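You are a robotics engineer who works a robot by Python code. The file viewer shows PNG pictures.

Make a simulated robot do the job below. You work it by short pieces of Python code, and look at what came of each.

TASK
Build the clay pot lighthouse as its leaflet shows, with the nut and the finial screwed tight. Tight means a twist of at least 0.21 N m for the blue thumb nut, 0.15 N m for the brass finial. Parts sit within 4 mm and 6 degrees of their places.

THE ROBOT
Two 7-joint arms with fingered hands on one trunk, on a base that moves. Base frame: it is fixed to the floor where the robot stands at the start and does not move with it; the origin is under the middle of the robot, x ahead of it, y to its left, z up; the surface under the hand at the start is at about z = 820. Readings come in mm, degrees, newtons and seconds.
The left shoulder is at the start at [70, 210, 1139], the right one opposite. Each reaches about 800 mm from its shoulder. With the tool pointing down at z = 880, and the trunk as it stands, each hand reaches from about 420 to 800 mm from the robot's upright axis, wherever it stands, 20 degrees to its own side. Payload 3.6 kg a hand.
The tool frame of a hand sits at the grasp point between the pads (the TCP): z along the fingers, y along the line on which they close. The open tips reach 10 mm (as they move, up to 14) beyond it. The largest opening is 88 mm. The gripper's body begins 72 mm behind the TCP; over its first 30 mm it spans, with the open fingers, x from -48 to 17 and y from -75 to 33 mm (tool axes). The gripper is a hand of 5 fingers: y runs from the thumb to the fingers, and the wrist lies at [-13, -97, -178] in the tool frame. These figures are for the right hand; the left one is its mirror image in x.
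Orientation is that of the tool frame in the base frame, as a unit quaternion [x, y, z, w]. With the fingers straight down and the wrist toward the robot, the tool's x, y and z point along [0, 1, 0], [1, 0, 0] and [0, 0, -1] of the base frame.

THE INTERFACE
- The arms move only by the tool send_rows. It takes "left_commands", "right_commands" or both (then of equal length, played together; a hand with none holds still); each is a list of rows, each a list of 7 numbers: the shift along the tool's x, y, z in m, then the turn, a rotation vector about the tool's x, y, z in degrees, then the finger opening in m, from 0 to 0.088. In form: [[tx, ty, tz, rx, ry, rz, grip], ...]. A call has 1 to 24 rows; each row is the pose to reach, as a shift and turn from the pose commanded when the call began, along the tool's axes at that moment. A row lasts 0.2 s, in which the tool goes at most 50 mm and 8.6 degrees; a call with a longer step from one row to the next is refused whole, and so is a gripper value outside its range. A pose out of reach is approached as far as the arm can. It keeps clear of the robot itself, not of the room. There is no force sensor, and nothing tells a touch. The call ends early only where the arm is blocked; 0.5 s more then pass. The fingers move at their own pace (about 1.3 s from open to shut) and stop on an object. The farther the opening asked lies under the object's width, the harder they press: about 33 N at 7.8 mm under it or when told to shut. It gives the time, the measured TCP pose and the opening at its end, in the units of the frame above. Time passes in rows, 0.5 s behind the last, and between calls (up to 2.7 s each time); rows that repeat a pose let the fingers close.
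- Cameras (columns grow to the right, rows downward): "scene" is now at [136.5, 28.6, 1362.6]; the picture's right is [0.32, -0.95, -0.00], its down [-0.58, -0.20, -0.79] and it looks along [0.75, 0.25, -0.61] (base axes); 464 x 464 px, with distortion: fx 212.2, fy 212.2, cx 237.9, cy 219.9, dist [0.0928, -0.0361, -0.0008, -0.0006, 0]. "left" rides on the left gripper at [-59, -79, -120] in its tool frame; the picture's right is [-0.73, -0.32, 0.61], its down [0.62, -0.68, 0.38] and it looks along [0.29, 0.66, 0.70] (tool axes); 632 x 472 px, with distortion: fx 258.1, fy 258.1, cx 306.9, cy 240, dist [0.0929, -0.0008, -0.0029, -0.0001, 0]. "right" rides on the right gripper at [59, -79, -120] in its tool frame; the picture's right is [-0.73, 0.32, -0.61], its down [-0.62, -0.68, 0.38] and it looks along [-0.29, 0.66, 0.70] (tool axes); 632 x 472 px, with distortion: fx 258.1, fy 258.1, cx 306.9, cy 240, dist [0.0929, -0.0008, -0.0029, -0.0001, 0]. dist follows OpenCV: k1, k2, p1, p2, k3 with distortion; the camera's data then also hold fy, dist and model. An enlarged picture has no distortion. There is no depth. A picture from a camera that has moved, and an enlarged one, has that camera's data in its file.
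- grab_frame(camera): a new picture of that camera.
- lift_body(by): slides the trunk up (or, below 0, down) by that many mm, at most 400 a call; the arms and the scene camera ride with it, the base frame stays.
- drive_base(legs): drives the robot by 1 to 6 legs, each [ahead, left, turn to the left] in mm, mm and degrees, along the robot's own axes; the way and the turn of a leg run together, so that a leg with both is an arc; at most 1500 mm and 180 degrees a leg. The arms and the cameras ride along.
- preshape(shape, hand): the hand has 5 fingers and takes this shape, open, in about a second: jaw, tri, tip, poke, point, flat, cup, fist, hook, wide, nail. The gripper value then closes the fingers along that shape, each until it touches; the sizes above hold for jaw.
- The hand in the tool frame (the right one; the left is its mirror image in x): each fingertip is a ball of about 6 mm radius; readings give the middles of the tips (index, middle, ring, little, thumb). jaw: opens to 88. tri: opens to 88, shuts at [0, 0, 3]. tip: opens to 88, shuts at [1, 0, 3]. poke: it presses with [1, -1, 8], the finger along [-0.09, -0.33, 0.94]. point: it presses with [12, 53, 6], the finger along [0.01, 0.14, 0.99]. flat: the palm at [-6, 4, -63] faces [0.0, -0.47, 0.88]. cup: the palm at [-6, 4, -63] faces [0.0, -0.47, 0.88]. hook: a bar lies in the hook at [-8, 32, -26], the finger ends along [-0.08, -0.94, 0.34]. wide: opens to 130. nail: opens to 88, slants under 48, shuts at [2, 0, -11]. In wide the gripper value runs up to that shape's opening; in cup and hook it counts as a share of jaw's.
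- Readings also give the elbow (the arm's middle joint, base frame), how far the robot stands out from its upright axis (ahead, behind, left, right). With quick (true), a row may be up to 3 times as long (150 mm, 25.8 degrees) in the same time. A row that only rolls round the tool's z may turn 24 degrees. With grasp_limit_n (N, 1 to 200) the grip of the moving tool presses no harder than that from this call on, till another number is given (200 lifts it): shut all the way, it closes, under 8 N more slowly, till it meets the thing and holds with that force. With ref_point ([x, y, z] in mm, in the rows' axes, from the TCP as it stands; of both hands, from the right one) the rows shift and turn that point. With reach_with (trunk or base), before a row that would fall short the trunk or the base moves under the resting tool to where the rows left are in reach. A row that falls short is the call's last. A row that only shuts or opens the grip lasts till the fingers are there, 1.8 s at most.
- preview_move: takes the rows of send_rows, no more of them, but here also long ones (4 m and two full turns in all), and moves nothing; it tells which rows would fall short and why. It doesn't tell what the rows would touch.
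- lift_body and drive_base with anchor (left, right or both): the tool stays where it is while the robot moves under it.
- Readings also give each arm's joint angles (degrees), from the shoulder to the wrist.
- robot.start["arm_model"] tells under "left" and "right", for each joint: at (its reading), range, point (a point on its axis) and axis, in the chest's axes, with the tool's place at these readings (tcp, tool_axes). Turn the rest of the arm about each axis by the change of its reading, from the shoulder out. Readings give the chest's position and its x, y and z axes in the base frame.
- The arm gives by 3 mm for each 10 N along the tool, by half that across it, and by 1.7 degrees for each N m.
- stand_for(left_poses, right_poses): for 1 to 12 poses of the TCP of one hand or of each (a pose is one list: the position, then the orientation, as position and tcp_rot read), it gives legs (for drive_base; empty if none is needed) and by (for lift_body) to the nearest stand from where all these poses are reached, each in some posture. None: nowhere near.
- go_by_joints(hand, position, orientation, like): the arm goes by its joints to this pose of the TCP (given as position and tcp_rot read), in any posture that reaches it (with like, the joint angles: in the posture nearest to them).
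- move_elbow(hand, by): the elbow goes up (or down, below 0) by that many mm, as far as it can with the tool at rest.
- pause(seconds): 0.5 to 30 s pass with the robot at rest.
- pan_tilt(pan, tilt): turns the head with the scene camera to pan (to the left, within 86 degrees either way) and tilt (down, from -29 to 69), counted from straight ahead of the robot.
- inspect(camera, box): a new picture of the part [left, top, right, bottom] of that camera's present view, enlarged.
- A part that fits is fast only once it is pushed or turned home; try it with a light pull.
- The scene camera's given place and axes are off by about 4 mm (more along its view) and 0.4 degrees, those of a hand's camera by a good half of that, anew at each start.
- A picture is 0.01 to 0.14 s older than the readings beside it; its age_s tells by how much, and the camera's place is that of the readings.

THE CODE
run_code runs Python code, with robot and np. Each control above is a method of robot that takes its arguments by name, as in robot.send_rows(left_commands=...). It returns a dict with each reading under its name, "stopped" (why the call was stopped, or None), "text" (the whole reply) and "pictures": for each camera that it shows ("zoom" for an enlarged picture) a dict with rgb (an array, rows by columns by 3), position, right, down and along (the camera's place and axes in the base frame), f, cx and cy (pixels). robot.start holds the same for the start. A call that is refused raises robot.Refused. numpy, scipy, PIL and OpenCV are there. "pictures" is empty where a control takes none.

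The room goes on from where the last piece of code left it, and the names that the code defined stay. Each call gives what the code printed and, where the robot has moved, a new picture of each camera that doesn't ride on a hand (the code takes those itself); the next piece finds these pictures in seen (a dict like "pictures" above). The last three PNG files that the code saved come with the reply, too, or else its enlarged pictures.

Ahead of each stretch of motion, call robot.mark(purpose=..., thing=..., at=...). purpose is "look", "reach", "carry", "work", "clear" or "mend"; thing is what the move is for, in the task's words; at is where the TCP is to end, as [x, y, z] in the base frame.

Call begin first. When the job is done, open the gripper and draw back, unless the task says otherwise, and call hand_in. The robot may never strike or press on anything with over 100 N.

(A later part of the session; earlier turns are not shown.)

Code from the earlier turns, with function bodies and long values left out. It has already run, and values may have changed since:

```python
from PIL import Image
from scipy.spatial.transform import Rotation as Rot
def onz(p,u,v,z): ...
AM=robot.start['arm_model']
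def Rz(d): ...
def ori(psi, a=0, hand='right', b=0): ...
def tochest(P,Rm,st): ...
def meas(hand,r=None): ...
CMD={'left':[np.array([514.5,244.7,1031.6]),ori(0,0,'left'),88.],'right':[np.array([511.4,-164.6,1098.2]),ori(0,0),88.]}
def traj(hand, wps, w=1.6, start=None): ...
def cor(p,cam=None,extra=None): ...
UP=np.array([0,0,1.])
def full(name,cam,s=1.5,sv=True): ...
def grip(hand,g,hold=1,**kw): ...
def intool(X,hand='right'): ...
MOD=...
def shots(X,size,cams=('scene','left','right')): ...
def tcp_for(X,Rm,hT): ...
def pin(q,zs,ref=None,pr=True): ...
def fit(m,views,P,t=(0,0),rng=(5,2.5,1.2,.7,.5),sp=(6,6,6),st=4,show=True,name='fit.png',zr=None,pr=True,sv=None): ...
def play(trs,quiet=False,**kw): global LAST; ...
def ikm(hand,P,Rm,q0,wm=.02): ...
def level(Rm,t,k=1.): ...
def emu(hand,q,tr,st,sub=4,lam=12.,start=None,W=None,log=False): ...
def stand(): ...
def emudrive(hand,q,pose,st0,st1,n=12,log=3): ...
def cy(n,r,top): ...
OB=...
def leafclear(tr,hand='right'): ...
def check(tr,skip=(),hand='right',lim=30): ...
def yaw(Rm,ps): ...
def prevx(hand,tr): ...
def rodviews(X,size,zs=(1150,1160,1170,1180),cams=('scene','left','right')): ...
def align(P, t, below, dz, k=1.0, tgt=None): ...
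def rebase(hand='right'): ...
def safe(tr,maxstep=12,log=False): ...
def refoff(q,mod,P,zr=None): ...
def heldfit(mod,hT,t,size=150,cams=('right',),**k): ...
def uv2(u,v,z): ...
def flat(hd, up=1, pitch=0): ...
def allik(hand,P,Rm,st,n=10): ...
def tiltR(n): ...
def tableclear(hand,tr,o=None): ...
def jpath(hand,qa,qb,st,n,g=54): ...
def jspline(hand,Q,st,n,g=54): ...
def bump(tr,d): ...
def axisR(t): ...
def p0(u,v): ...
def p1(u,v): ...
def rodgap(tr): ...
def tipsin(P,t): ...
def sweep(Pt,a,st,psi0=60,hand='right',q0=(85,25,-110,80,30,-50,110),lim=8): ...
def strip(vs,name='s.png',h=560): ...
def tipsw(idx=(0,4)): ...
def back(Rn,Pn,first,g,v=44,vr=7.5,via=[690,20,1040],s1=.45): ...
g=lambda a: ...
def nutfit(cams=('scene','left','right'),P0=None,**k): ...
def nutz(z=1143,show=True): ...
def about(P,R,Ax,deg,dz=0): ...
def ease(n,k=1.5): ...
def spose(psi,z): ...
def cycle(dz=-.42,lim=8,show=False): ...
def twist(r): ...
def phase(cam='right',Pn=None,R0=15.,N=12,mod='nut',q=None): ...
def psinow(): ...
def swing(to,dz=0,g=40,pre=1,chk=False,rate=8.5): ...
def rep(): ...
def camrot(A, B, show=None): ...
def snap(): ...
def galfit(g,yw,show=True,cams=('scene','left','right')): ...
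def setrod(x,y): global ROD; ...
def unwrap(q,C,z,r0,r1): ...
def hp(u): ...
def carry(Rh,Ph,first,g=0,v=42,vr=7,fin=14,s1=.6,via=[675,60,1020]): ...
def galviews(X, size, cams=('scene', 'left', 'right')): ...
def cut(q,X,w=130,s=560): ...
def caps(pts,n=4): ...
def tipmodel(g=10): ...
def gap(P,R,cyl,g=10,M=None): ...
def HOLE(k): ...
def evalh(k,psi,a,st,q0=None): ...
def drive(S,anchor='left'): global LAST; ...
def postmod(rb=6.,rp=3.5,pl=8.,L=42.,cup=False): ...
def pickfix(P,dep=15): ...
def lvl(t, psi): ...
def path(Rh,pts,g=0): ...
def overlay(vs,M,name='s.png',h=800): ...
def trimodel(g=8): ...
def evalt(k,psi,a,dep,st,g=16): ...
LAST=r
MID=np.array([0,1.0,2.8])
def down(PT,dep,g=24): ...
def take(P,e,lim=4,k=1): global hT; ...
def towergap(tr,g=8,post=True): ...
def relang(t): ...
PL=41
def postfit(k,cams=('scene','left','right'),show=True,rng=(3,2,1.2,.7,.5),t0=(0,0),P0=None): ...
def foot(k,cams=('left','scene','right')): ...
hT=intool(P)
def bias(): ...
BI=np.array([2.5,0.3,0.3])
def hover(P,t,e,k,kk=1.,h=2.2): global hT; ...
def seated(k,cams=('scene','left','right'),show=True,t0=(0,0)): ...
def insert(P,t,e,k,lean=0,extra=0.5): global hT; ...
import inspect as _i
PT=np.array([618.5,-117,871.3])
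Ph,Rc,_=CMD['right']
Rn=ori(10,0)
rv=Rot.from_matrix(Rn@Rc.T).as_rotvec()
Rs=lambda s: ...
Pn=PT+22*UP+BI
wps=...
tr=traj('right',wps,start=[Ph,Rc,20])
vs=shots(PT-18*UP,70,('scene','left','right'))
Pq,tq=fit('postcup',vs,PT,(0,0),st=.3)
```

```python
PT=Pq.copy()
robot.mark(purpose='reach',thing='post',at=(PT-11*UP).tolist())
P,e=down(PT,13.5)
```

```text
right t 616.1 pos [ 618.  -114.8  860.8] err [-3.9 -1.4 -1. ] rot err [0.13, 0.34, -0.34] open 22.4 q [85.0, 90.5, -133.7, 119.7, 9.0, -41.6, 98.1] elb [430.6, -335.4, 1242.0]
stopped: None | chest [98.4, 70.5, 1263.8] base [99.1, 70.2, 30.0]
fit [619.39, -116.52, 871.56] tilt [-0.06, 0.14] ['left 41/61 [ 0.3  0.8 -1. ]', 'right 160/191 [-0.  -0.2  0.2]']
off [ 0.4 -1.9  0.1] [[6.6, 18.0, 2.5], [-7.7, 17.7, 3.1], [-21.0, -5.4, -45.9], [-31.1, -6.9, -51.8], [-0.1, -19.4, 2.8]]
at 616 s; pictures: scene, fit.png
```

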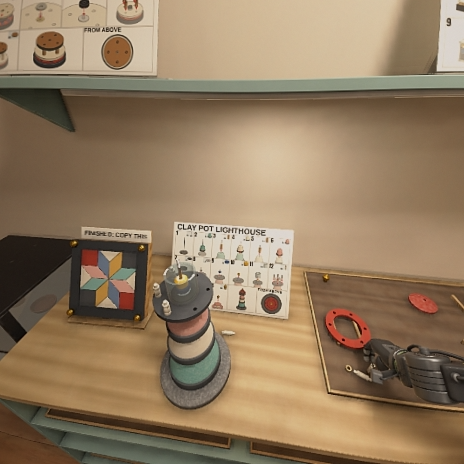

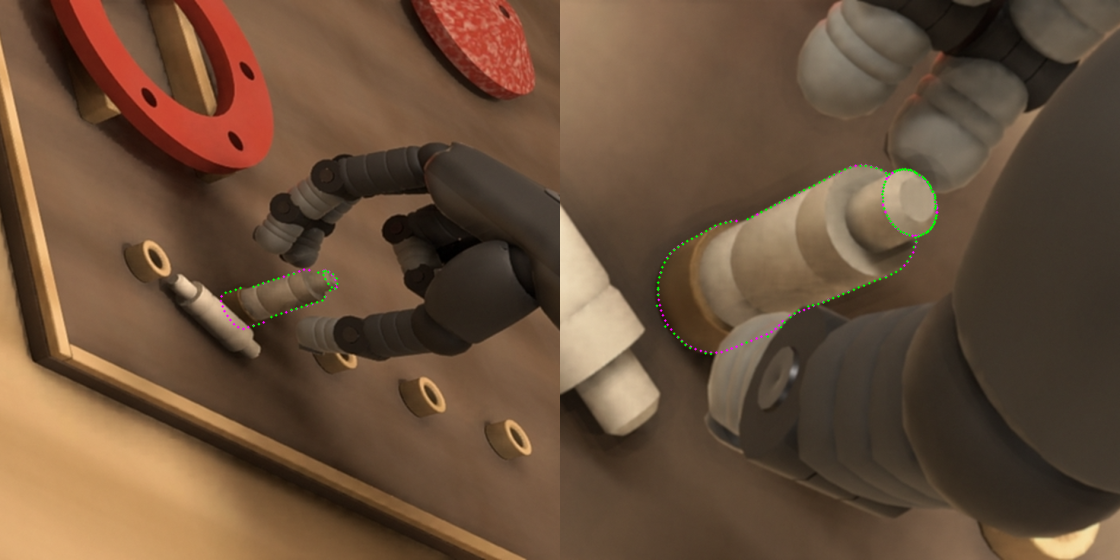

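```python
P,t=take(P,e,4,5)
print(relang(t))
```

```text
right t 617.7 pos [ 618.6 -116.2  862.4] err [-3.7 -0.9  0.6] rot err [0.13, 0.34, -0.34] open 3.7 q [85.0, 90.8, -133.6, 119.8, 9.2, -41.5, 97.8] elb [431.5, -335.1, 1240.0]
stopped: None | chest [98.3, 70.5, 1263.8] base [99.1, 70.2, 30.0]
[[8.0, 8.1, 3.0], [-7.7, 9.8, 3.7], [-21.1, -6.1, -50.2], [-29.8, -6.9, -54.9], [-0.6, -7.8, 3.7]]
right t 619.5 pos [ 617.9 -116.2  911.3] err [-4.4 -0.9 -0.5] rot err [0.13, 0.34, -0.34] open 4.2 q [83.4, 98.1, -122.6, 126.3, 21.0, -44.9, 83.5] elb [396.4, -354.2, 1249.0]
stopped: None | chest [98.7, 70.5, 1264.5] base [99.1, 70.2, 30.0]
[[8.0, 8.1, 3.0], [-7.7, 9.8, 3.7], [-21.2, -5.4, -52.5], [-29.9, -6.4, -56.5], [0.1, -8.5, 2.4]]
fit [620.76, -116.63, 921.85] tilt [2.04, 3.86] ['left 38/65 [ 0.8  1.4 -1.5]', 'right 140/187 [-0.2 -0.3  0.3]']
[ -0.9   2.7 -10.6]
(-2.5, 3.2)
at 620 s; pictures: scene, fit.png
```

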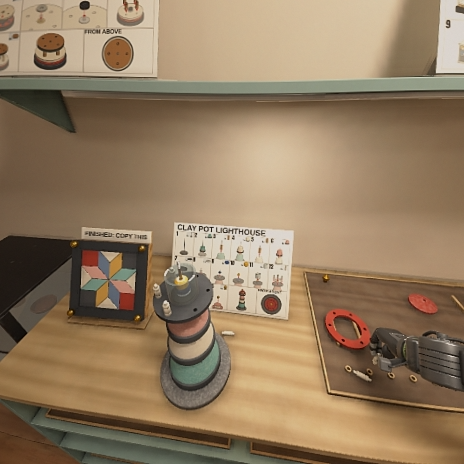

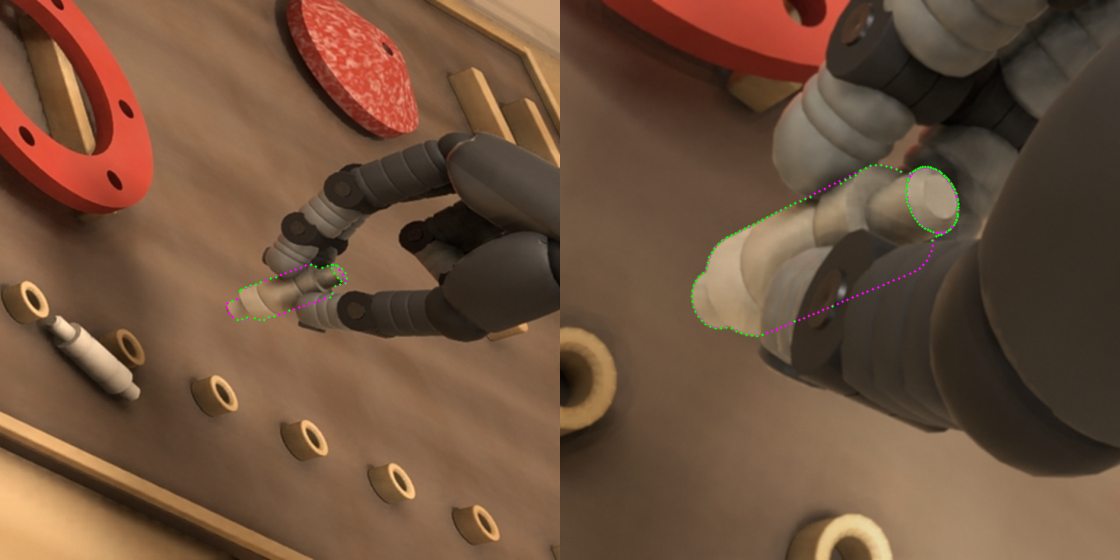

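```python
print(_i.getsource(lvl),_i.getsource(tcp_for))
for psi in (70,76,82,88):
    Rh=lvl(t,psi); Ph=HOLE(5)+(PL+9)*UP-Rh@hT
    print(psi, Ph, towergap([(Ph,Rh,0)],6), towergap([(Ph-16*UP,Rh,0)],6,False), towergap([(Ph-16*UP,Rh,0)],20,False))
```

```text
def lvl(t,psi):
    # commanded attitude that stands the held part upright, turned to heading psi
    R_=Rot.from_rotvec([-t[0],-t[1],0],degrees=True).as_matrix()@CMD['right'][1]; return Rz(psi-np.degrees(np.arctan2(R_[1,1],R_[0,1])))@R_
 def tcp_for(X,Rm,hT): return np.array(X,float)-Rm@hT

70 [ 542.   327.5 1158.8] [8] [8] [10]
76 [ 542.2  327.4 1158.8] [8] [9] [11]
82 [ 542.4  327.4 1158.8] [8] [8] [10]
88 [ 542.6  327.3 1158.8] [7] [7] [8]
at 620 s; pictures: none, as the robot has not moved
```

```python
Rh=lvl(t,76); Ph=HOLE(5)+(PL+9)*UP-Rh@hT
Pc=CMD['right'][0]
wps=path(Rh,[(Pc+[14,30,40],.1,26),([680,70,1050],.55,36),([620,240,1160],.95,36),(Ph+[22,-22,12],1,22),(Ph,1,10)])
tr=traj('right',wps); print(len(tr),towergap(tr,6)); safe(tr,15)
robot.mark(purpose='carry',thing='post',at=Ph.tolist())
r=play({'right':tr}); print(r['right_fingertips'])
P,t,e=postfit(5)
```

```text
22 [323, 313, 298, 279, 260, 243, 227, 213, 197, 181, 154, 129, 106, 86, 69, 51, 35, 24, 17, 12, 9, 8]
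emu step 6.5 err 0.0 end [105.  33. -96. 108.  78. -55.  37.]
22 rows; every row is in reach
right t 624.7 pos [ 542.   327.8 1157.9] err [-0.2  0.4 -0.9] rot err [0.03, 0.1, -0.41] open 2.2 q [101.5, 33.2, -91.7, 108.2, 76.3, -57.9, 35.4] elb [569.4, -67.9, 1319.1]
stopped: None | chest [99.6, 73.1, 1264.4] base [99.1, 70.2, 30.0]
[[8.1, 7.6, 4.7], [-7.1, 9.5, 3.1], [-21.2, -5.4, -52.5], [-31.3, -6.0, -57.0], [-0.2, -7.3, 2.9]]
ref scene [-1.23, -0.46, 0.17]
ref left [-0.05, -0.3, -1.21]
ref right [0.05, -0.09, 0.77]
fit [544.41, 330.3, 1166.57] tilt [0.94, -3.75] ['scene 40/65 [-0.1  0.  -0.1]', 'left 52/107 [-0. -0. -0.]', 'right 111/168 [ 0.1 -0.   0.1]']
tip - hole [4.02, 1.63, 6.17] in tool [-2.1  3.5 -8.4] (0.8, 1.6)
at 625 s; pictures: scene, fit.png
```

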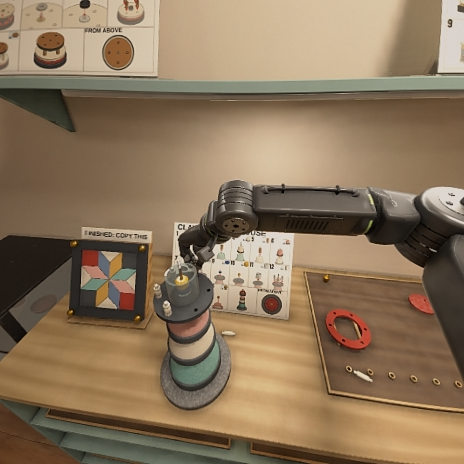

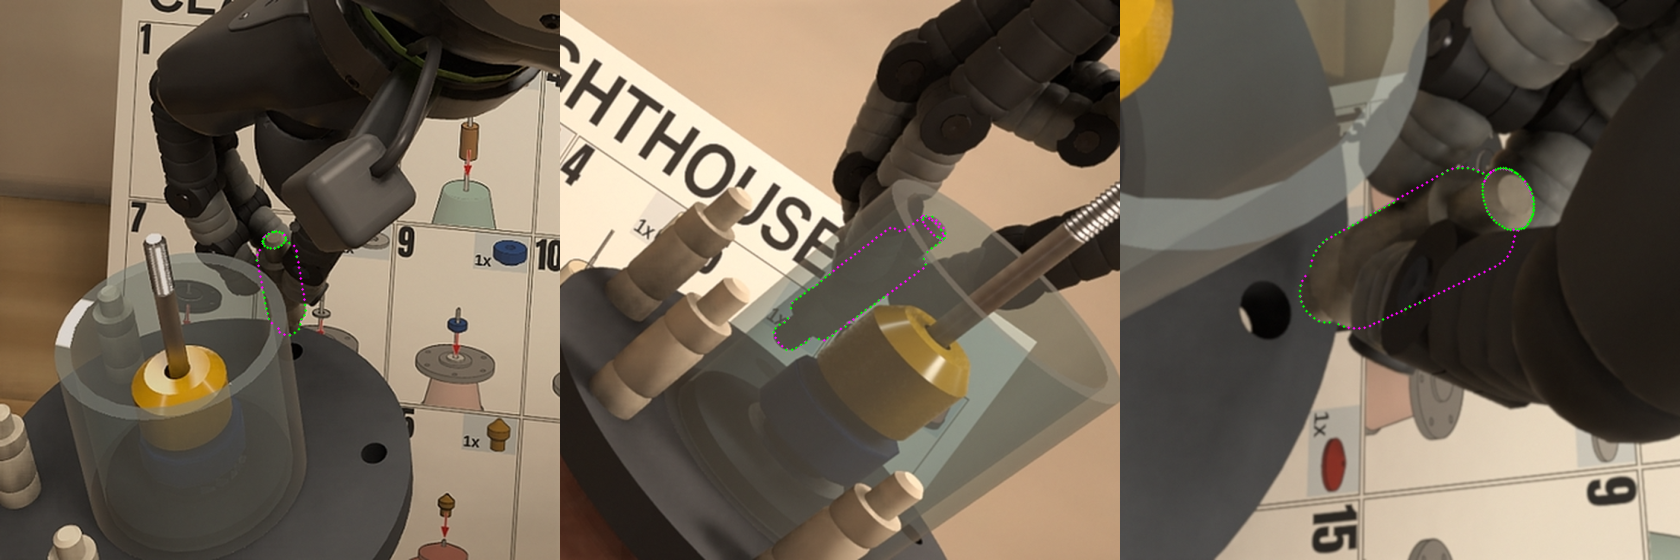

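```python
P,t,e=hover(P,t,e,5)
Image.fromarray(foot(5)).save('foot.png')
```

```text
ref scene [-1.33, -0.6, 0.28]
ref left [-0.05, -0.56, -1.2]
ref right [-0.12, 0.55, 1.27]
fit [542.68, 328.15, 1163.54] tilt [0.04, 0.26] ['scene 36/66 [-0.1  0.  -0.1]', 'left 37/109 [0. 0. 0.]', 'right 108/175 [ 0.1 -0.1  0.1]']
tip - hole [-0.58, -1.16, 3.05] in tool [-2.6  3.6 -9. ] (0.9, 1.5)
at 626 s; pictures: scene, fit.png, foot.png
```

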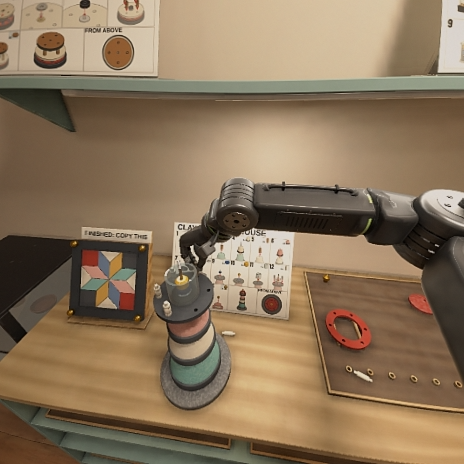

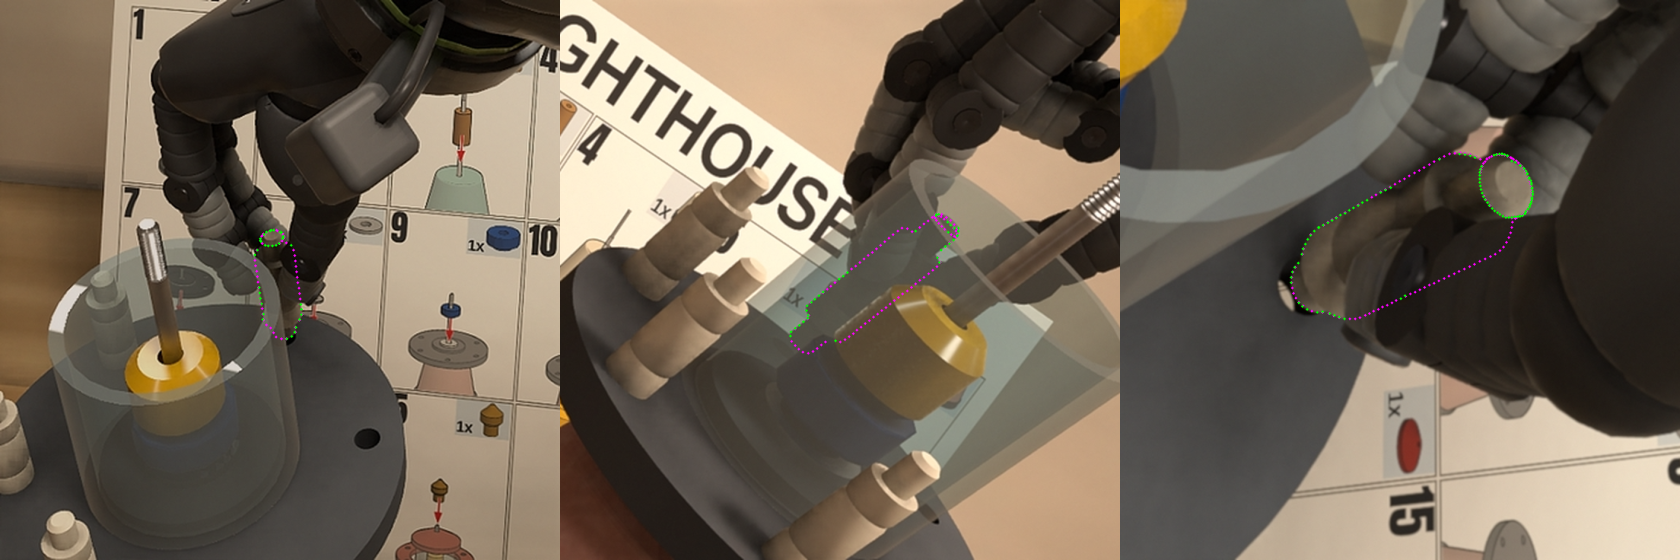

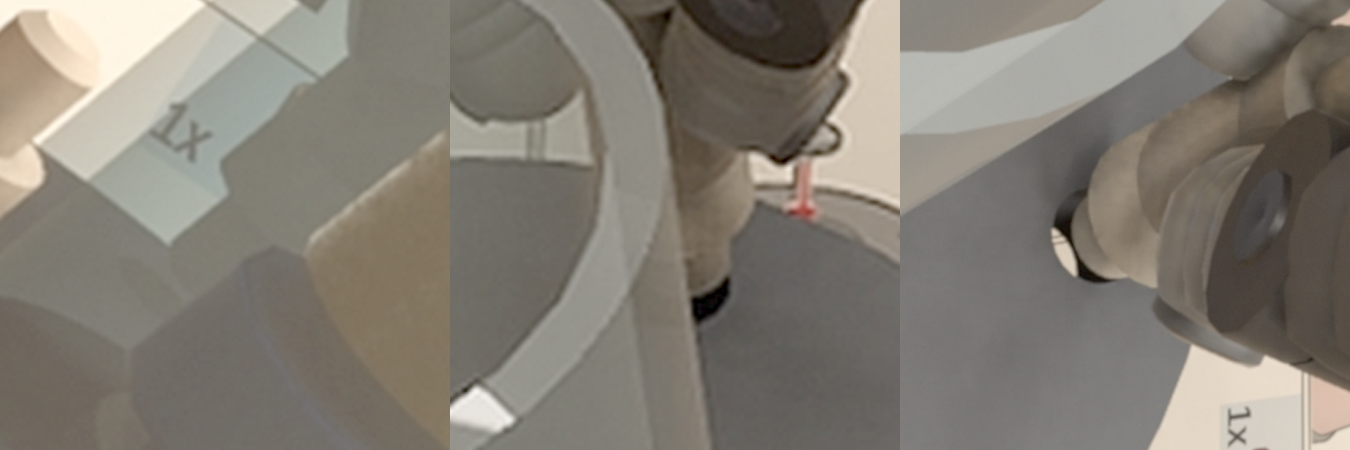

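```python
P,t,e=insert(P,t,e,5)
Image.fromarray(foot(5)).save('foot.png'); print(LAST['right_fingertips'], meas('right')[0]-CMD['right'][0])
```

```text
ref scene [-1.43, -0.56, 0.22]
ref left [-0.11, -0.43, -1.25]
ref right [-0.87, -0.54, -0.85]
fit [543.01, 329.47, 1153.12] tilt [0.17, 0.17] ['scene 24/62 [-0.1  0.  -0.1]', 'left 23/98 [-0. -0.  0.]', 'right 101/168 [ 0.1 -0.   0. ]']
shoulder - hole [-0.16, 0.24, 0.12]
[[8.1, 7.6, 4.7], [-7.1, 9.5, 3.1], [-21.2, -5.4, -52.5], [-31.3, -6.0, -57.0], [-0.5, -7.6, 3.2]] [-0.5 -0.5 -1. ]
at 627 s; pictures: scene, fit.png, foot.png
```

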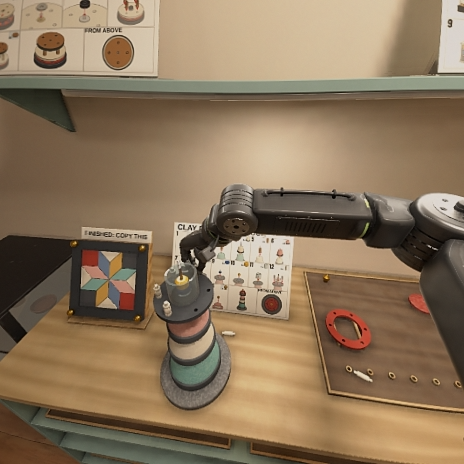

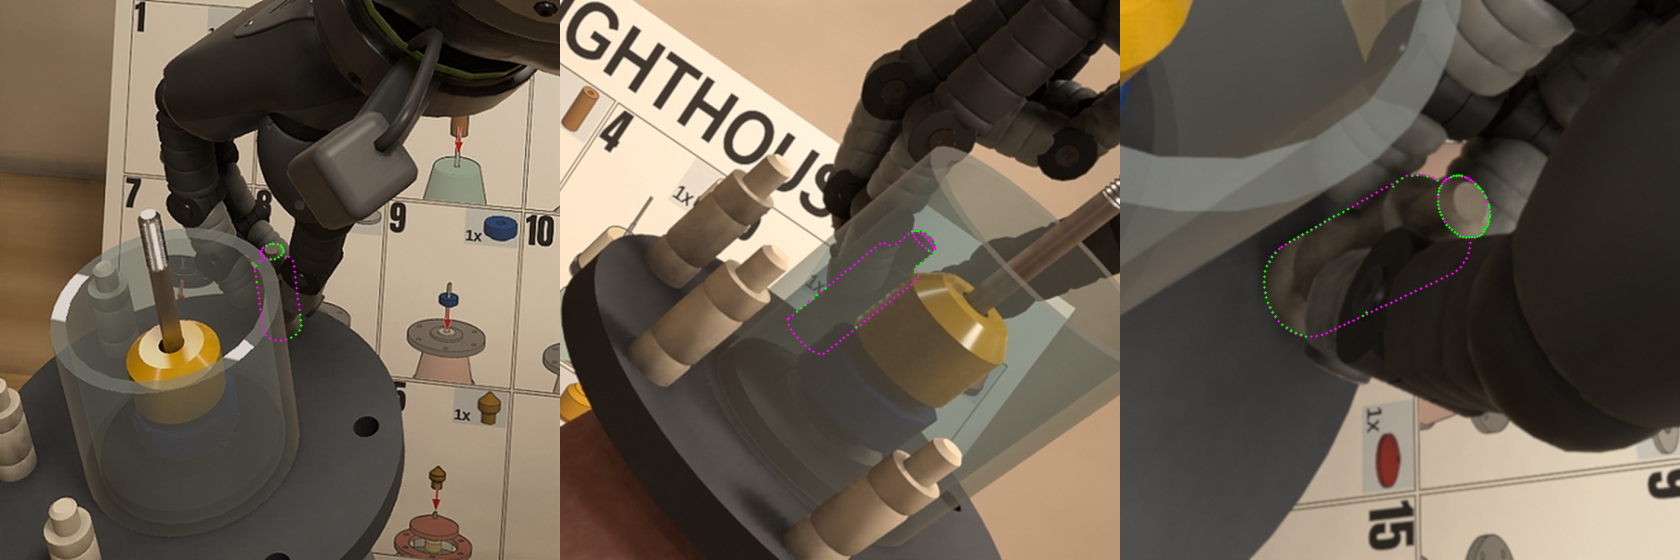

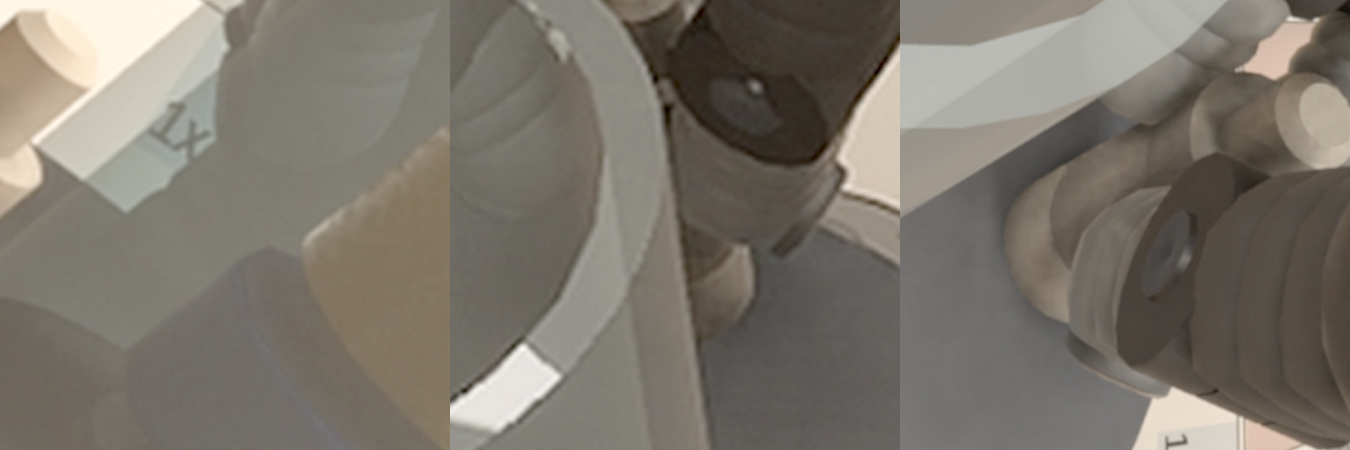

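```python
PLACED=[1,2,0,5]
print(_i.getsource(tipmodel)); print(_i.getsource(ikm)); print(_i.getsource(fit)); print(MOD['post']); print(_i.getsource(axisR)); print(OB); print(AM['right']['range'])
vs=shots([603,-98,834],60,('scene','left'))+shots([602,278,826],60,('scene',))
strip(vs,'s',500)
```

```text
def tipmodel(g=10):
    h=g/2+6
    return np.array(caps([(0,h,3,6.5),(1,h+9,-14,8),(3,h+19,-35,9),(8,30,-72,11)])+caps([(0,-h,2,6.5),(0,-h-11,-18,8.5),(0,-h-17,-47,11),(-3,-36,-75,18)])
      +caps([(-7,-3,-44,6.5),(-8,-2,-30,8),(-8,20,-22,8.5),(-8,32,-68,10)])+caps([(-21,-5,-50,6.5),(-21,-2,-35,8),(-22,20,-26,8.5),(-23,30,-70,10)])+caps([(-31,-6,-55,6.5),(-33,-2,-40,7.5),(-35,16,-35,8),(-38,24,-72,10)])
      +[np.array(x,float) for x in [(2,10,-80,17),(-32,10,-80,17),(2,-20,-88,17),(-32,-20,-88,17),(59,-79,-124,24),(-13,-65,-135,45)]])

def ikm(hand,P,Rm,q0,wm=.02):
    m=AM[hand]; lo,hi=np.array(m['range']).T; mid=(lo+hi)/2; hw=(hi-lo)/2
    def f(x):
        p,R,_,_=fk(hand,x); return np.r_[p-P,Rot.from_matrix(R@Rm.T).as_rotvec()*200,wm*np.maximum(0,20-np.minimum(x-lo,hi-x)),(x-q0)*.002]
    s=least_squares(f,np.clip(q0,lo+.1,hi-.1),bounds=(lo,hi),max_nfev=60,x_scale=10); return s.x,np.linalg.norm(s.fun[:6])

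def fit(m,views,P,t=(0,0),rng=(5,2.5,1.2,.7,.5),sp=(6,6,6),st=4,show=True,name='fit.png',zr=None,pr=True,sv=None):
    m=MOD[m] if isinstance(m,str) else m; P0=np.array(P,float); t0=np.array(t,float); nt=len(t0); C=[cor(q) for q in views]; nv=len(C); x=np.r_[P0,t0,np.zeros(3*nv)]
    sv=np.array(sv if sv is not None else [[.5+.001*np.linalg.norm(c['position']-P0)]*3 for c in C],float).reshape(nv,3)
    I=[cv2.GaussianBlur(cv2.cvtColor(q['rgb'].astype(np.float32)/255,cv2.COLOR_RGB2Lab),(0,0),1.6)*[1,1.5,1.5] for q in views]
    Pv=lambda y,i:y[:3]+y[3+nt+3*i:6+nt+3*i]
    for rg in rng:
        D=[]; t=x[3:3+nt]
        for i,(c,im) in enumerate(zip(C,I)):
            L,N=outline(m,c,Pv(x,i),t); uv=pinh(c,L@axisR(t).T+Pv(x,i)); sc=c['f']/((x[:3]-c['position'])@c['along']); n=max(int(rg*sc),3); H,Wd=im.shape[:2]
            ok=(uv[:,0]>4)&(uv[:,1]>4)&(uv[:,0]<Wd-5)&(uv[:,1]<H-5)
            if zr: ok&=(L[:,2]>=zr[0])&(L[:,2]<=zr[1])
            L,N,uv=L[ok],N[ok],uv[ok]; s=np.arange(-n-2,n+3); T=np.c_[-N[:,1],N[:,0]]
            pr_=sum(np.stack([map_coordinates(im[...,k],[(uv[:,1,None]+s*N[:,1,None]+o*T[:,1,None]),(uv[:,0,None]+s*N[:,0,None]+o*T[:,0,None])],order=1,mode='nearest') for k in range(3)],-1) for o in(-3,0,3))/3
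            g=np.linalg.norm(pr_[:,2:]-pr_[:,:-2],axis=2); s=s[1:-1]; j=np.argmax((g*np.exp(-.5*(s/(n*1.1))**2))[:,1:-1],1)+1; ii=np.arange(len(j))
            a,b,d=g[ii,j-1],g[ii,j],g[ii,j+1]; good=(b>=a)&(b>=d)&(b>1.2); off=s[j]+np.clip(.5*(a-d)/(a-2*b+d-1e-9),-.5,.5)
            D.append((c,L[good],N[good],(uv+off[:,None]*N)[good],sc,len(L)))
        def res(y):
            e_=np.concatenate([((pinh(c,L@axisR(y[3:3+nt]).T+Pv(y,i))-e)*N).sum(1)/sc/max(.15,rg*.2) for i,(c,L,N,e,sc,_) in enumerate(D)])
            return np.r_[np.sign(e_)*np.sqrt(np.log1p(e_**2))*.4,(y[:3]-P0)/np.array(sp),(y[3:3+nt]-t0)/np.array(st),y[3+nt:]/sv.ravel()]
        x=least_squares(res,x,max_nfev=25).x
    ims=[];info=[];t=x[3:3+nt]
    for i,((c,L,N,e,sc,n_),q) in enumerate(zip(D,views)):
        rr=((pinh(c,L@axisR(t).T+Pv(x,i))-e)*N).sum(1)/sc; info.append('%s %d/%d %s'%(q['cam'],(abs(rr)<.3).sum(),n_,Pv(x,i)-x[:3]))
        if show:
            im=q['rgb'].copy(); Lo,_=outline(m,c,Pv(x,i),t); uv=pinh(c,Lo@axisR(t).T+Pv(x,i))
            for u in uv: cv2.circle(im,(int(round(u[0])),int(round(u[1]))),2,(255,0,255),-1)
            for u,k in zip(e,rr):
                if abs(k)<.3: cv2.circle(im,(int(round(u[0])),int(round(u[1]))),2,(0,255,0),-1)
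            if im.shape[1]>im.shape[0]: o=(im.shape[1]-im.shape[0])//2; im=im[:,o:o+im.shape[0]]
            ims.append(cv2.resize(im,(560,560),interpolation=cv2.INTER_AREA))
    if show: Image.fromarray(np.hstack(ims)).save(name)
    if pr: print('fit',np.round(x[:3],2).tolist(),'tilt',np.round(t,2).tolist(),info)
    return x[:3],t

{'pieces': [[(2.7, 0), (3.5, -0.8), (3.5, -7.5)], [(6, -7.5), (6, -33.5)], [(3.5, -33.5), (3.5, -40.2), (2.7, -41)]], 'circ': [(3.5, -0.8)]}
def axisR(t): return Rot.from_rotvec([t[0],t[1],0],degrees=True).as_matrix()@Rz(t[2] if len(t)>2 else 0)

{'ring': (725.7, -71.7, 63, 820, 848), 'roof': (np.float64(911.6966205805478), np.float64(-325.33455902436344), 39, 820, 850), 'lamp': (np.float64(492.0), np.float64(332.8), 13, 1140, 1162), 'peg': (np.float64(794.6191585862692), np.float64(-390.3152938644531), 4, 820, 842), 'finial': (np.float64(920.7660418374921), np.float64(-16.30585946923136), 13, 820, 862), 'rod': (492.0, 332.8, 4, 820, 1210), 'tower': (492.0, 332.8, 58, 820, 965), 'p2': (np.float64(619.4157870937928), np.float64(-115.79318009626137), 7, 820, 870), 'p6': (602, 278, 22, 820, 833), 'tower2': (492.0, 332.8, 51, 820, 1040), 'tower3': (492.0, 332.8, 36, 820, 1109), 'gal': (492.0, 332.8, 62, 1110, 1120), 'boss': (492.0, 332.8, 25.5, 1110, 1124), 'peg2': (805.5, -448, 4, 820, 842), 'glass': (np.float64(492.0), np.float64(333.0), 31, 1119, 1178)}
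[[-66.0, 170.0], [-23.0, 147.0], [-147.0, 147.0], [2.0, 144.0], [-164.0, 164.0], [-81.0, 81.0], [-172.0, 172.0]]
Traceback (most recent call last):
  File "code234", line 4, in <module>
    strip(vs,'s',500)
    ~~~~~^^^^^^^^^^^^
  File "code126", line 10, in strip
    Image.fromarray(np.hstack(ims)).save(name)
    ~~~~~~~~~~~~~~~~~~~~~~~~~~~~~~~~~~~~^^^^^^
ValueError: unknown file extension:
at 627 s; pictures: 1918_zoom.png, 1920_zoom.png, 1922_zoom.png
```

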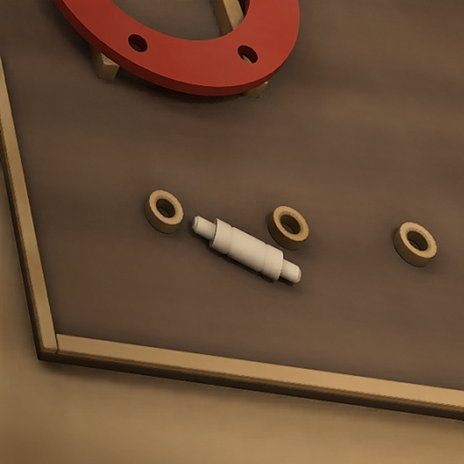

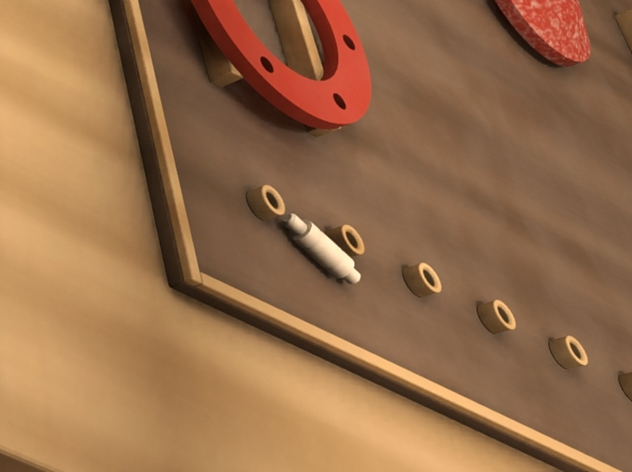

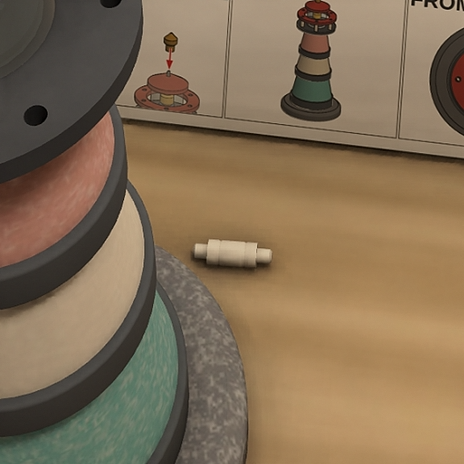

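```python
def lying(C,hd,cams,show=True,rng=(5,3,1.5,.8,.5),sz=.6,size=60,name='fit.png'):
    u=np.array([np.cos(np.radians(hd)),np.sin(np.radians(hd)),0]); vs=shots(C,size,cams)
    P,t=fit('post',vs,np.array(C)+20.5*u,(-90*u[1],90*u[0]),rng=rng,sp=(5,5,sz),st=5,show=show,name=name); u=axisR(t)[:,2]; C=P-20.5*u
    print('middle',C,'heading %.1f rise %.1f'%(np.degrees(np.arctan2(u[1],u[0])),np.degrees(np.arcsin(u[2])))); return C,u
C1,u1=lying([603,-98.3,834],78.5,('scene','left'),name='f1.png')
C6,u6=lying([602,278,826],105,('scene',),name='f6.png')
print(stand(),LAST['right_joint angles'])
q0=np.array([85,90,-133,120,9,-41,98.])
for k in (3,4):
  for hd in (50,65,80,95,110,125,140):
    R_=ori(hd-90,90); P_=HOLE(k)+(23.5+8)*UP-R_@np.array([2,0,-8.])
    q,er=ikm('right',*tochest(P_,R_,stand()),q0); print(k,hd,q.round(),round(er,1))
```

```text
fit [606.91, -77.54, 833.86] tilt [-88.03, 18.88] ['scene 40/73 [ 0.  -0.3 -0.1]', 'left 36/61 [-0.   0.4 -0.7]']
middle [602.6 -97.6 833.9] heading 77.9 rise -0.0
fit [594.76, 298.6, 825.99] tilt [-86.05, -21.52] ['scene 16/42 [-0.1  0.1 -0.1]']
middle [599.7 278.7 825.5] heading 104.0 rise 1.3
(99.2, 70.2, 30.0, 1264.4) [99.4, 33.2, -91.4, 106.6, 79.3, -57.2, 33.7]
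3 50 [ -4. -12. -52. 125. -83. -68. 135.] 0.0
3 65 [ -2.  -1. -50. 134. -63. -62. 129.] 0.0
3 80 [ 15.  21. -56. 139. -42. -67. 140.] 0.0
3 95 [ 31.  38. -64. 140. -28. -58. 155.] 0.0
3 110 [ 32.  45. -59. 137. -14. -35. 152.] 0.0
3 125 [ 39.  50. -61. 130.   7. -14. 141.] 0.0
3 140 [ 70.  53. -92. 120.  44.  11. 116.] 0.0
4 50 [  2.  -9. -45. 124. -74. -67. 134.] 0.0
4 65 [  8.   7. -46. 132. -52. -66. 134.] 0.0
4 80 [ 24.  30. -55. 135. -34. -66. 149.] 0.0
4 95 [ 29.  41. -54. 135. -20. -48. 153.] 0.0
4 110 [ 34.  49. -55. 130.  -8. -26. 152.] 0.0
4 125 [ 45.  53. -63. 121.  24.  -5. 129.] 0.0
4 140 [  83.   53. -105.  110.   41.   22.  125.] 0.0
at 627 s; pictures: f1.png, f6.png
```

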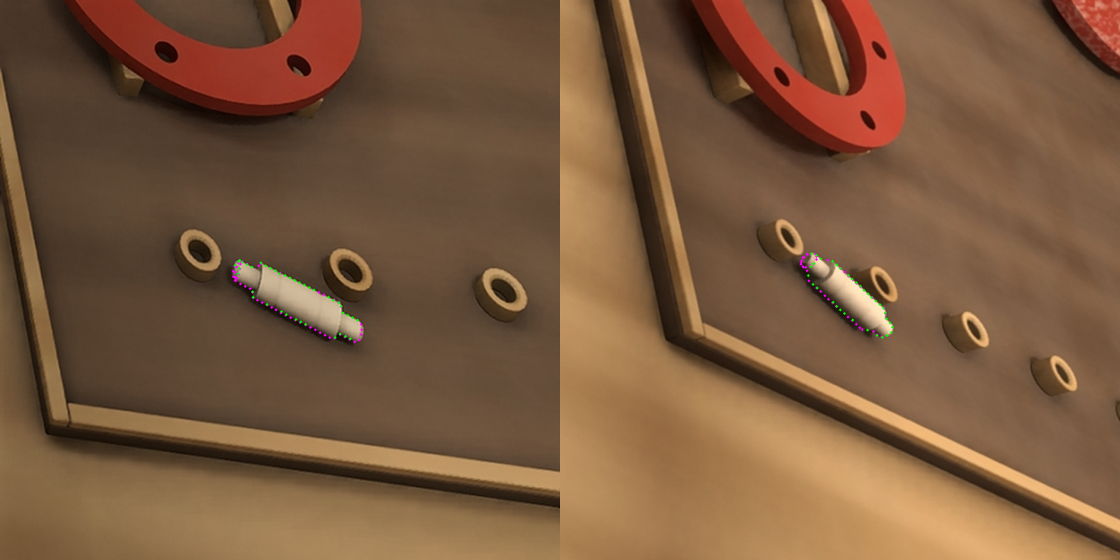

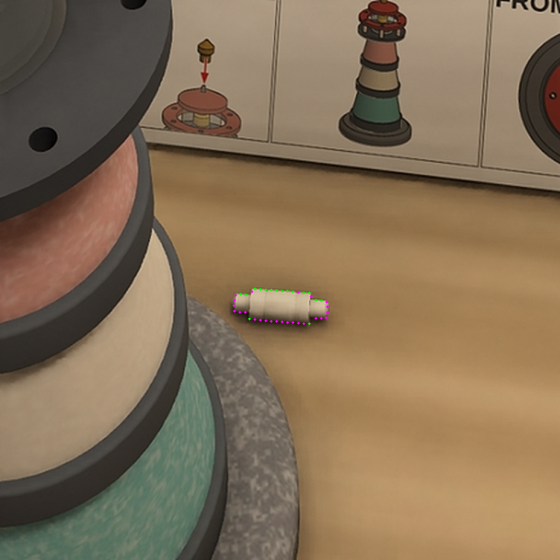

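```python
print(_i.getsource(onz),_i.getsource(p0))
q=shots([603,-98.3,834],60,('scene',))[0]; H=q['rgb'].shape[0]; c=cor(q)
cups=[onz(c,np.array(uv)*H/560,836) for uv in [(198,248),(348,271),(501,290)]] ; print(cups)
for cp in cups: print('along',(cp-C1)@u1,'across',(cp-C1)@np.array([u1[1],-u1[0],0]))
print(np.linalg.norm(onz(c,np.array((325,268))*H/560,836)-onz(c,np.array((372,276))*H/560,836)))
def nailmodel(g=10):
    M=tipmodel(g).copy(); w=np.clip((M[:,2]+72)/75,0,1); M[:,2]-=8*w*(M[:,0]>-4)*(M[:,2]>-72); return M
obs_=lambda:[OB['rod'],OB['glass'],OB['gal'],OB['tower3'],OB['tower2']]+[(*HOLE(k)[:2],6,1119,1154) for k in PLACED]
for k in (3,4):
  for hd in (65,80,95,110,125):
    R_=ori(hd-90,90); P_=HOLE(k)+(16)*UP-R_@np.array([2,0,-8.])
    print(k,hd,[[round(gap(P_,R_,c_,M=nailmodel(g))) for c_ in obs_()] for g in (10,20)])
```

```text
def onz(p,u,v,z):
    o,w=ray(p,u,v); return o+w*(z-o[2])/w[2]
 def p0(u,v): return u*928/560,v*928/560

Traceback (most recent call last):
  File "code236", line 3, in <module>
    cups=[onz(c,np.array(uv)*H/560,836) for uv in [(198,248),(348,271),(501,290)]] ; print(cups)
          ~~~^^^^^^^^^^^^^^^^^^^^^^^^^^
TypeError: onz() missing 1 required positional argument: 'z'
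at 627 s; pictures: 1930_zoom.png
```

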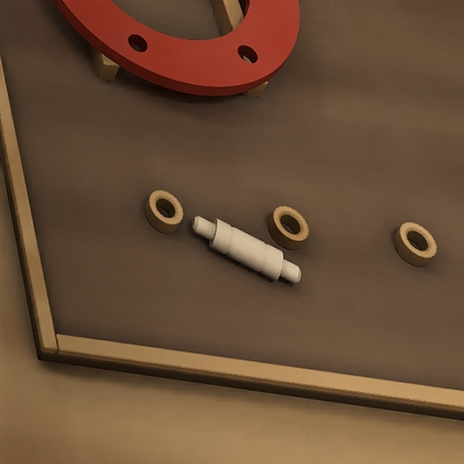

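```python
oz=lambda uv,z=836.5:onz(c,*(np.array(uv)*H/560),z)
cups=[oz(uv) for uv in [(198,248),(348,271),(501,290)]] ; print(cups)
for cp in cups: print('along',(cp-C1)@u1,'across',(cp-C1)@np.array([u1[1],-u1[0],0]))
print(np.linalg.norm(oz((325,268))-oz((372,276))))
def nailmodel(g=10):
    M=tipmodel(g).copy(); w=np.clip((M[:,2]+72)/75,0,1); M[:,2]-=8*w*(M[:,0]>-4)*(M[:,2]>-72); return M
obs_=lambda:[OB['rod'],OB['glass'],OB['gal'],OB['tower3'],OB['tower2']]+[(*HOLE(k)[:2],6,1119,1154) for k in PLACED]
for k in (3,4):
  for hd in (65,80,95,110,125):
    R_=ori(hd-90,90); P_=HOLE(k)+(16)*UP-R_@np.array([2,0,-8.])
    print(k,hd,[[round(gap(P_,R_,c_,M=nailmodel(g))) for c_ in obs_()] for g in (10,20)])
```

```text
[array([609. , -64.8, 836.5]), array([ 617.5, -116.5,  836.5]), array([ 627.8, -168.5,  836.5])]
along 33.393244024254074 across -0.6740863476502269
along -15.406195335516529 across 18.583765852877786
along -64.10024708221135 across 39.478075428509406
16.159758013593624
3 65 [[37, 10, -2, 21, 56, 71, 29, 86, 67], [38, 11, -2, 21, 56, 70, 26, 86, 64]]
3 80 [[34, 7, -6, 19, 55, 74, 31, 83, 66], [33, 7, -6, 19, 55, 74, 29, 82, 62]]
3 95 [[32, 5, -10, 14, 53, 72, 34, 81, 63], [29, 3, -10, 14, 53, 72, 33, 78, 59]]
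3 110 [[30, 3, -10, 8, 52, 69, 37, 79, 56], [26, 0, -10, 8, 52, 68, 37, 75, 51]]
3 125 [[28, 1, -10, 1, 50, 67, 35, 76, 45], [24, -3, -10, 1, 50, 64, 36, 72, 40]]
4 65 [[31, 4, -1, 19, 57, 80, 58, 71, 35], [28, 1, -1, 18, 57, 77, 53, 70, 36]]
4 80 [[33, 6, 1, 19, 58, 82, 64, 74, 32], [31, 4, 1, 19, 58, 80, 60, 74, 32]]
4 95 [[36, 9, 2, 20, 58, 84, 66, 72, 30], [35, 8, 2, 20, 58, 83, 63, 72, 28]]
4 110 [[38, 12, 1, 21, 58, 87, 68, 69, 28], [39, 12, 1, 22, 58, 87, 66, 68, 25]]
4 125 [[37, 10, -2, 21, 56, 86, 71, 67, 26], [38, 11, -2, 21, 56, 86, 70, 64, 22]]
at 627 s; pictures: none, as the robot has not moved
```

```python
for a_ in (0,-10,-20,-30):
    R_=ori(-12,a_); q,er=ikm('right',*tochest(C1-R_@np.array([2,0,-8.]),R_,stand()),q0); print('pick',a_,q.round(),round(er,1))
for k in (3,4):
  for hd in (56,75,95,115):
    for a_ in (-90,):
      R_=ori(hd+90,a_); P_=HOLE(k)+(23.5+8)*UP-R_@np.array([2,0,-8.])
      q,er=ikm('right',*tochest(P_,R_,stand()),np.array([80,50,-90,110,60,-50,-20.])); print(k,hd,a_,q.round(),round(er,1))
for k in (3,4):
  for hd in (45,56,70,85,100,115):
    o=[]
    for a_ in (90,80,70):
      R_=ori(hd-90,a_); P_=HOLE(k)+(17)*UP-R_@np.array([2,0,-8.]); o.append([round(gap(P_,R_,c_,M=nailmodel(10))) for c_ in (OB['glass'],OB['gal'])])
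    q,er=ikm('right',*tochest(P_,R_,stand()),q0)
    print(k,hd,o,q.round(),round(er,1))
```

```text
pick 0 [  71.   76. -127.  118.    9.  -63.  127.] 0.0
pick -10 [  73.   71. -128.  117.   17.  -72.  120.] 0.0
pick -20 [  76.   64. -131.  115.   25.  -80.  116.] 0.0
pick -30 [  87.   51. -147.  111.   38.  -81.  120.] 1.7
3 56 -90 [ 46.  50. -66. 137.   9. -19. -37.] 0.0
3 75 -90 [  43.   50.  -57.  126.  120.  -21. -144.] 0.0
3 95 -90 [  39.   38.  -43.  111.  131.  -55. -155.] 0.0
3 115 -90 [  49.   31.  -49.   93.  142.  -78. -164.] 0.0
4 56 -90 [ 50.  54. -67. 129.  21.  -9. -45.] 0.0
4 75 -90 [  40.   47.  -47.  117.  127.  -32. -152.] 0.0
4 95 -90 [  90.   48. -109.  100.   12.   51.  -23.] 0.0
4 115 -90 [  60.   35.  -60.   83.  153.  -81. -172.] 5.0
3 45 [[11, 2], [11, 5], [11, 7]] [ -5. -23. -51. 124. -81. -80. 114.] 0.0
3 56 [[12, 0], [12, 3], [13, 6]] [ -7. -19. -49. 131. -68. -74. 105.] 0.0
3 70 [[9, -3], [10, 1], [10, 4]] [ -5. -12. -44. 138. -47. -72.  95.] 0.0
3 85 [[6, -8], [7, -4], [7, -1]] [  2.  -1. -37. 143. -21. -73.  90.] 0.0
3 100 [[4, -11], [5, -10], [5, -7]] [ 61.  44. -83. 143.  -2. -68. 152.] 0.0
3 115 [[3, -11], [3, -13], [3, -8]] [ 72.  52. -91. 138.   4. -42. 152.] 0.0
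4 45 [[1, -6], [1, -4], [1, -1]] [  1. -22. -42. 123. -73. -77. 111.] 0.0
4 56 [[3, -3], [4, 0], [4, 3]] [  1. -16. -40. 130. -58. -74. 103.] 0.0
4 70 [[5, 0], [5, 4], [5, 7]] [  2.  -9. -34. 136. -36. -72.  93.] 0.0
4 85 [[7, 2], [7, 6], [8, 7]] [ 42.  36. -63. 139.  -7. -79. 140.] 0.0
4 100 [[10, 3], [10, 6], [11, 7]] [ 64.  50. -82. 137.   2. -56. 152.] 0.0
4 115 [[12, 1], [12, 3], [13, 6]] [ 73.  56. -89. 130.   9. -31. 148.] 0.0
at 627 s; pictures: none, as the robot has not moved
```

```python
NP=np.array([2,0,-8.])
Rp=ori(-8,0); Pp=C1-Rp@NP
Ph,Rc,_=CMD['right']
rv=Rot.from_matrix(Rp@Rc.T).as_rotvec(); Rs=lambda s:Rot.from_rotvec(rv*s).as_matrix()@Rc
wps=[(Ph+[2,0,22],Rc,20,10),(Ph+[30,-20,36],Rs(.04),22,24),([640,200,1140],Rs(.3),22,44,7.5),([665,50,1030],Rs(.65),22,44,7.5),(Pp+[15,25,75],Rp,22,44),(Pp+[0,0,45],Rp,22,20)]
trA=traj('right',wps,start=[Ph,Rc,20]); print(len(trA),towergap(trA,22,False)); oA=emu('right',LAST['right_joint angles'],trA,stand(),log=4)
for hd in (56,66,76):
  for sgn in (-1,1):
    Rh=ori(hd+90,-90) if sgn<0 else ori(hd-90,90); Ph3=HOLE(3)+(20.5+9)*UP-Rh@NP; zd=Rh[:,2]
    rv=Rot.from_matrix(Rh@Rp.T).as_rotvec(); Rs=lambda s:Rot.from_rotvec(rv*s).as_matrix()@Rp
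    w=[(Pp+[0,0,50],Rp,0,14),([620,30,1020],Rs(.35),0,36,7.5),([520,190,1150],Rs(.85),0,36,7.5),(Ph3-30*zd+10*UP,Rh,0,26,7.5),(Ph3,Rh,0,12)]
    t_=traj('right',w,start=[Pp,Rp,0]); o=emu('right',[71,76,-127,118,9,-63,127],t_,stand(),start=[Pp,Rp,0],log=5 if hd==66 else False)
    print(hd,sgn,len(t_),'step %.1f err %.1f'%(max(x[2] for x in o),max(x[1] for x in o)),o[-1][0].round(),o[-1][3].round(),[round(gap(Ph3-16.5*UP,Rh,c_,M=nailmodel(10))) for c_ in obs_()])
```

```text
19 [4, 4, 6, 14, 34, 69, 101, 134, 151, 157, 170, 185, 201, 218, 240, 264, 282, 295, 300]
   [100.  33. -91. 106.  80. -57.  33.] err 0 step 0 [ 567.  -69. 1311.]
   [102.  40. -90. 106.  82. -61.  33.] err 0 step 4 [ 565. -104. 1320.]
   [ 98.  62. -97. 119.  65. -63.  54.] err 0 step 6 [ 536. -218. 1286.]
   [  86.   80. -105.  128.   40.  -64.   80.] err 0 step 8 [ 482. -295. 1252.]
   [  72.   86. -116.  128.   17.  -64.  111.] err 0 step 4 [ 452. -320. 1237.]
   [  69.   86. -118.  126.   13.  -62.  114.] err 0 step 1 [ 448. -323. 1236.]
56 -1 31 step 36.4 err 15.0 [ 72.  52. -94. 138. -29. -29.   7.] [ 549. -170. 1196.] [39, 12, 6, 22, 87, 68, 28, 88, 69]
56 1 24 step 123.9 err 137.2 [  5.  -4. -56. 125. -76. -77. 137.] [279. -19. 963.] [39, 12, -2, 19, 54, 69, 28, 87, 68]
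   [  72.   77. -127.  119.    9.  -63.  126.] err 0 step 1 [ 481. -291. 1219.]
   [  78.   82. -125.  132.    5.  -72.  115.] err 0 step 6 [ 464. -309. 1235.]
   [  81.   78. -126.  141.  -21.  -80.   97.] err 0 step 5 [ 482. -293. 1234.]
   [  82.   76. -130.  144.  -48.  -72.   79.] err 2 step 5 [ 491. -283. 1233.]
   [  88.   75. -128.  144.  -66.  -49.   67.] err 2 step 6 [ 494. -281. 1244.]
   [  98.   62. -125.  141.  -68.  -30.   57.] err 0 step 5 [ 535. -223. 1272.]
   [  99.   49. -122.  133.  -66.  -27.   55.] err 0 step 1 [ 560. -156. 1283.]
   [  99.   49. -122.  133.  -66.  -27.   55.] err 0 step 1 [ 560. -156. 1283.]
66 -1 31 step 6.0 err 3.1 [  99.   49. -122.  133.  -66.  -27.   55.] [ 560. -156. 1283.] [38, 11, 6, 22, 87, 70, 29, 86, 68]
   [  72.   77. -127.  119.    9.  -63.  126.] err 0 step 1 [ 481. -291. 1219.]
   [  80.   86. -121.  132.   15.  -66.  121.] err 0 step 3 [ 452. -320. 1242.]
   [  86.   81. -113.  143.   11.  -70.  144.] err 8 step 8 [ 474. -302. 1249.]
   [  4.  20. -37. 143. -38. -76. 121.] err 38 step 11 [ 348. -133.  974.]
   [  8.   8. -59. 137. -64. -78. 135.] err 0 step 3 [323. -64. 963.]
   [ 10.   6. -58. 131. -63. -77. 138.] err 0 step 1 [327. -50. 965.]
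66 1 24 step 81.7 err 45.0 [ 10.   6. -58. 131. -63. -77. 138.] [327. -50. 965.] [37, 10, -4, 18, 54, 71, 29, 86, 67]
76 -1 32 step 6.4 err 0.0 [  98.   51. -121.  127. -105.  -22.   94.] [ 558. -163. 1281.] [36, 9, 6, 21, 87, 72, 30, 85, 67]
76 1 24 step 38.7 err 45.0 [ 20.  18. -63. 136. -50. -78. 144.] [398. -81. 988.] [35, 8, -6, 17, 52, 73, 31, 84, 66]
at 627 s; pictures: none, as the robot has not moved
```

```python
safe(trA,15)
robot.mark(purpose='clear',thing='post',at=(Ph+[30,-20,36]).tolist())
grip('right',20)
robot.mark(purpose='reach',thing='post',at=Pp.tolist())
r=play({'right':trA})
r=robot.preshape(shape='nail',hand='right'); LAST=r; CMD['right'][2]=r['right_opening']; print(r['right_opening'],r['right_fingertips'])
s5=seated(5,('scene','left'),show=False)
C1,u1=lying(C1,77.9,('scene','left','right'),sz=2)
```

```text
emu step 9.2 err 0.0 end [  69.   86. -118.  126.   13.  -62.  114.]
19 rows; every row is in reach
opening 20.5 tips [[7.9, 15.8, 4.1], [-6.8, 15.8, 2.9], [-21.3, -5.8, -46.9], [-31.0, -6.1, -53.0], [-0.1, -17.0, 2.3]] pos err [-0.5 -0.6 -1.5]
right t 634.0 pos [ 599.7 -100.5  870.8] err [-2.6 -0.9 -0.1] rot err [0.33, 0.14, -0.19] open 22.2 q [63.7, 86.1, -112.1, 126.5, 12.3, -62.3, 113.7] elb [449.3, -321.2, 1230.1]
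stopped: None | chest [99.2, 71.6, 1263.1] base [99.1, 70.2, 30.0]
82.2 [[0.7, 47.9, 1.4], [-7.2, -3.2, -39.1], [-21.1, -6.4, -45.5], [-30.3, -7.0, -51.6], [0.6, -49.2, 1.2]]
ref scene [-1.19, -0.55, 0.07]
ref left [0.39, -0.39, -1.47]
fit [542.84, 329.41, 1153.02] tilt [-0.19, 0.15] ['scene 40/62 [-0. -0. -0.]', 'left 45/99 [0. 0. 0.]']
shoulder - hole [-0.32, -0.04, 0.02]
fit [608.02, -77.19, 834.21] tilt [-88.44, 19.63] ['scene 19/72 [-0.7  0.3 -0.6]', 'left 40/60 [-0.6 -0.  -1. ]', 'right 152/167 [ 0.4 -0.1  0.5]']
middle [603.6 -97.2 834.4] heading 77.5 rise -0.6
at 635 s; pictures: scene, fit.png
```

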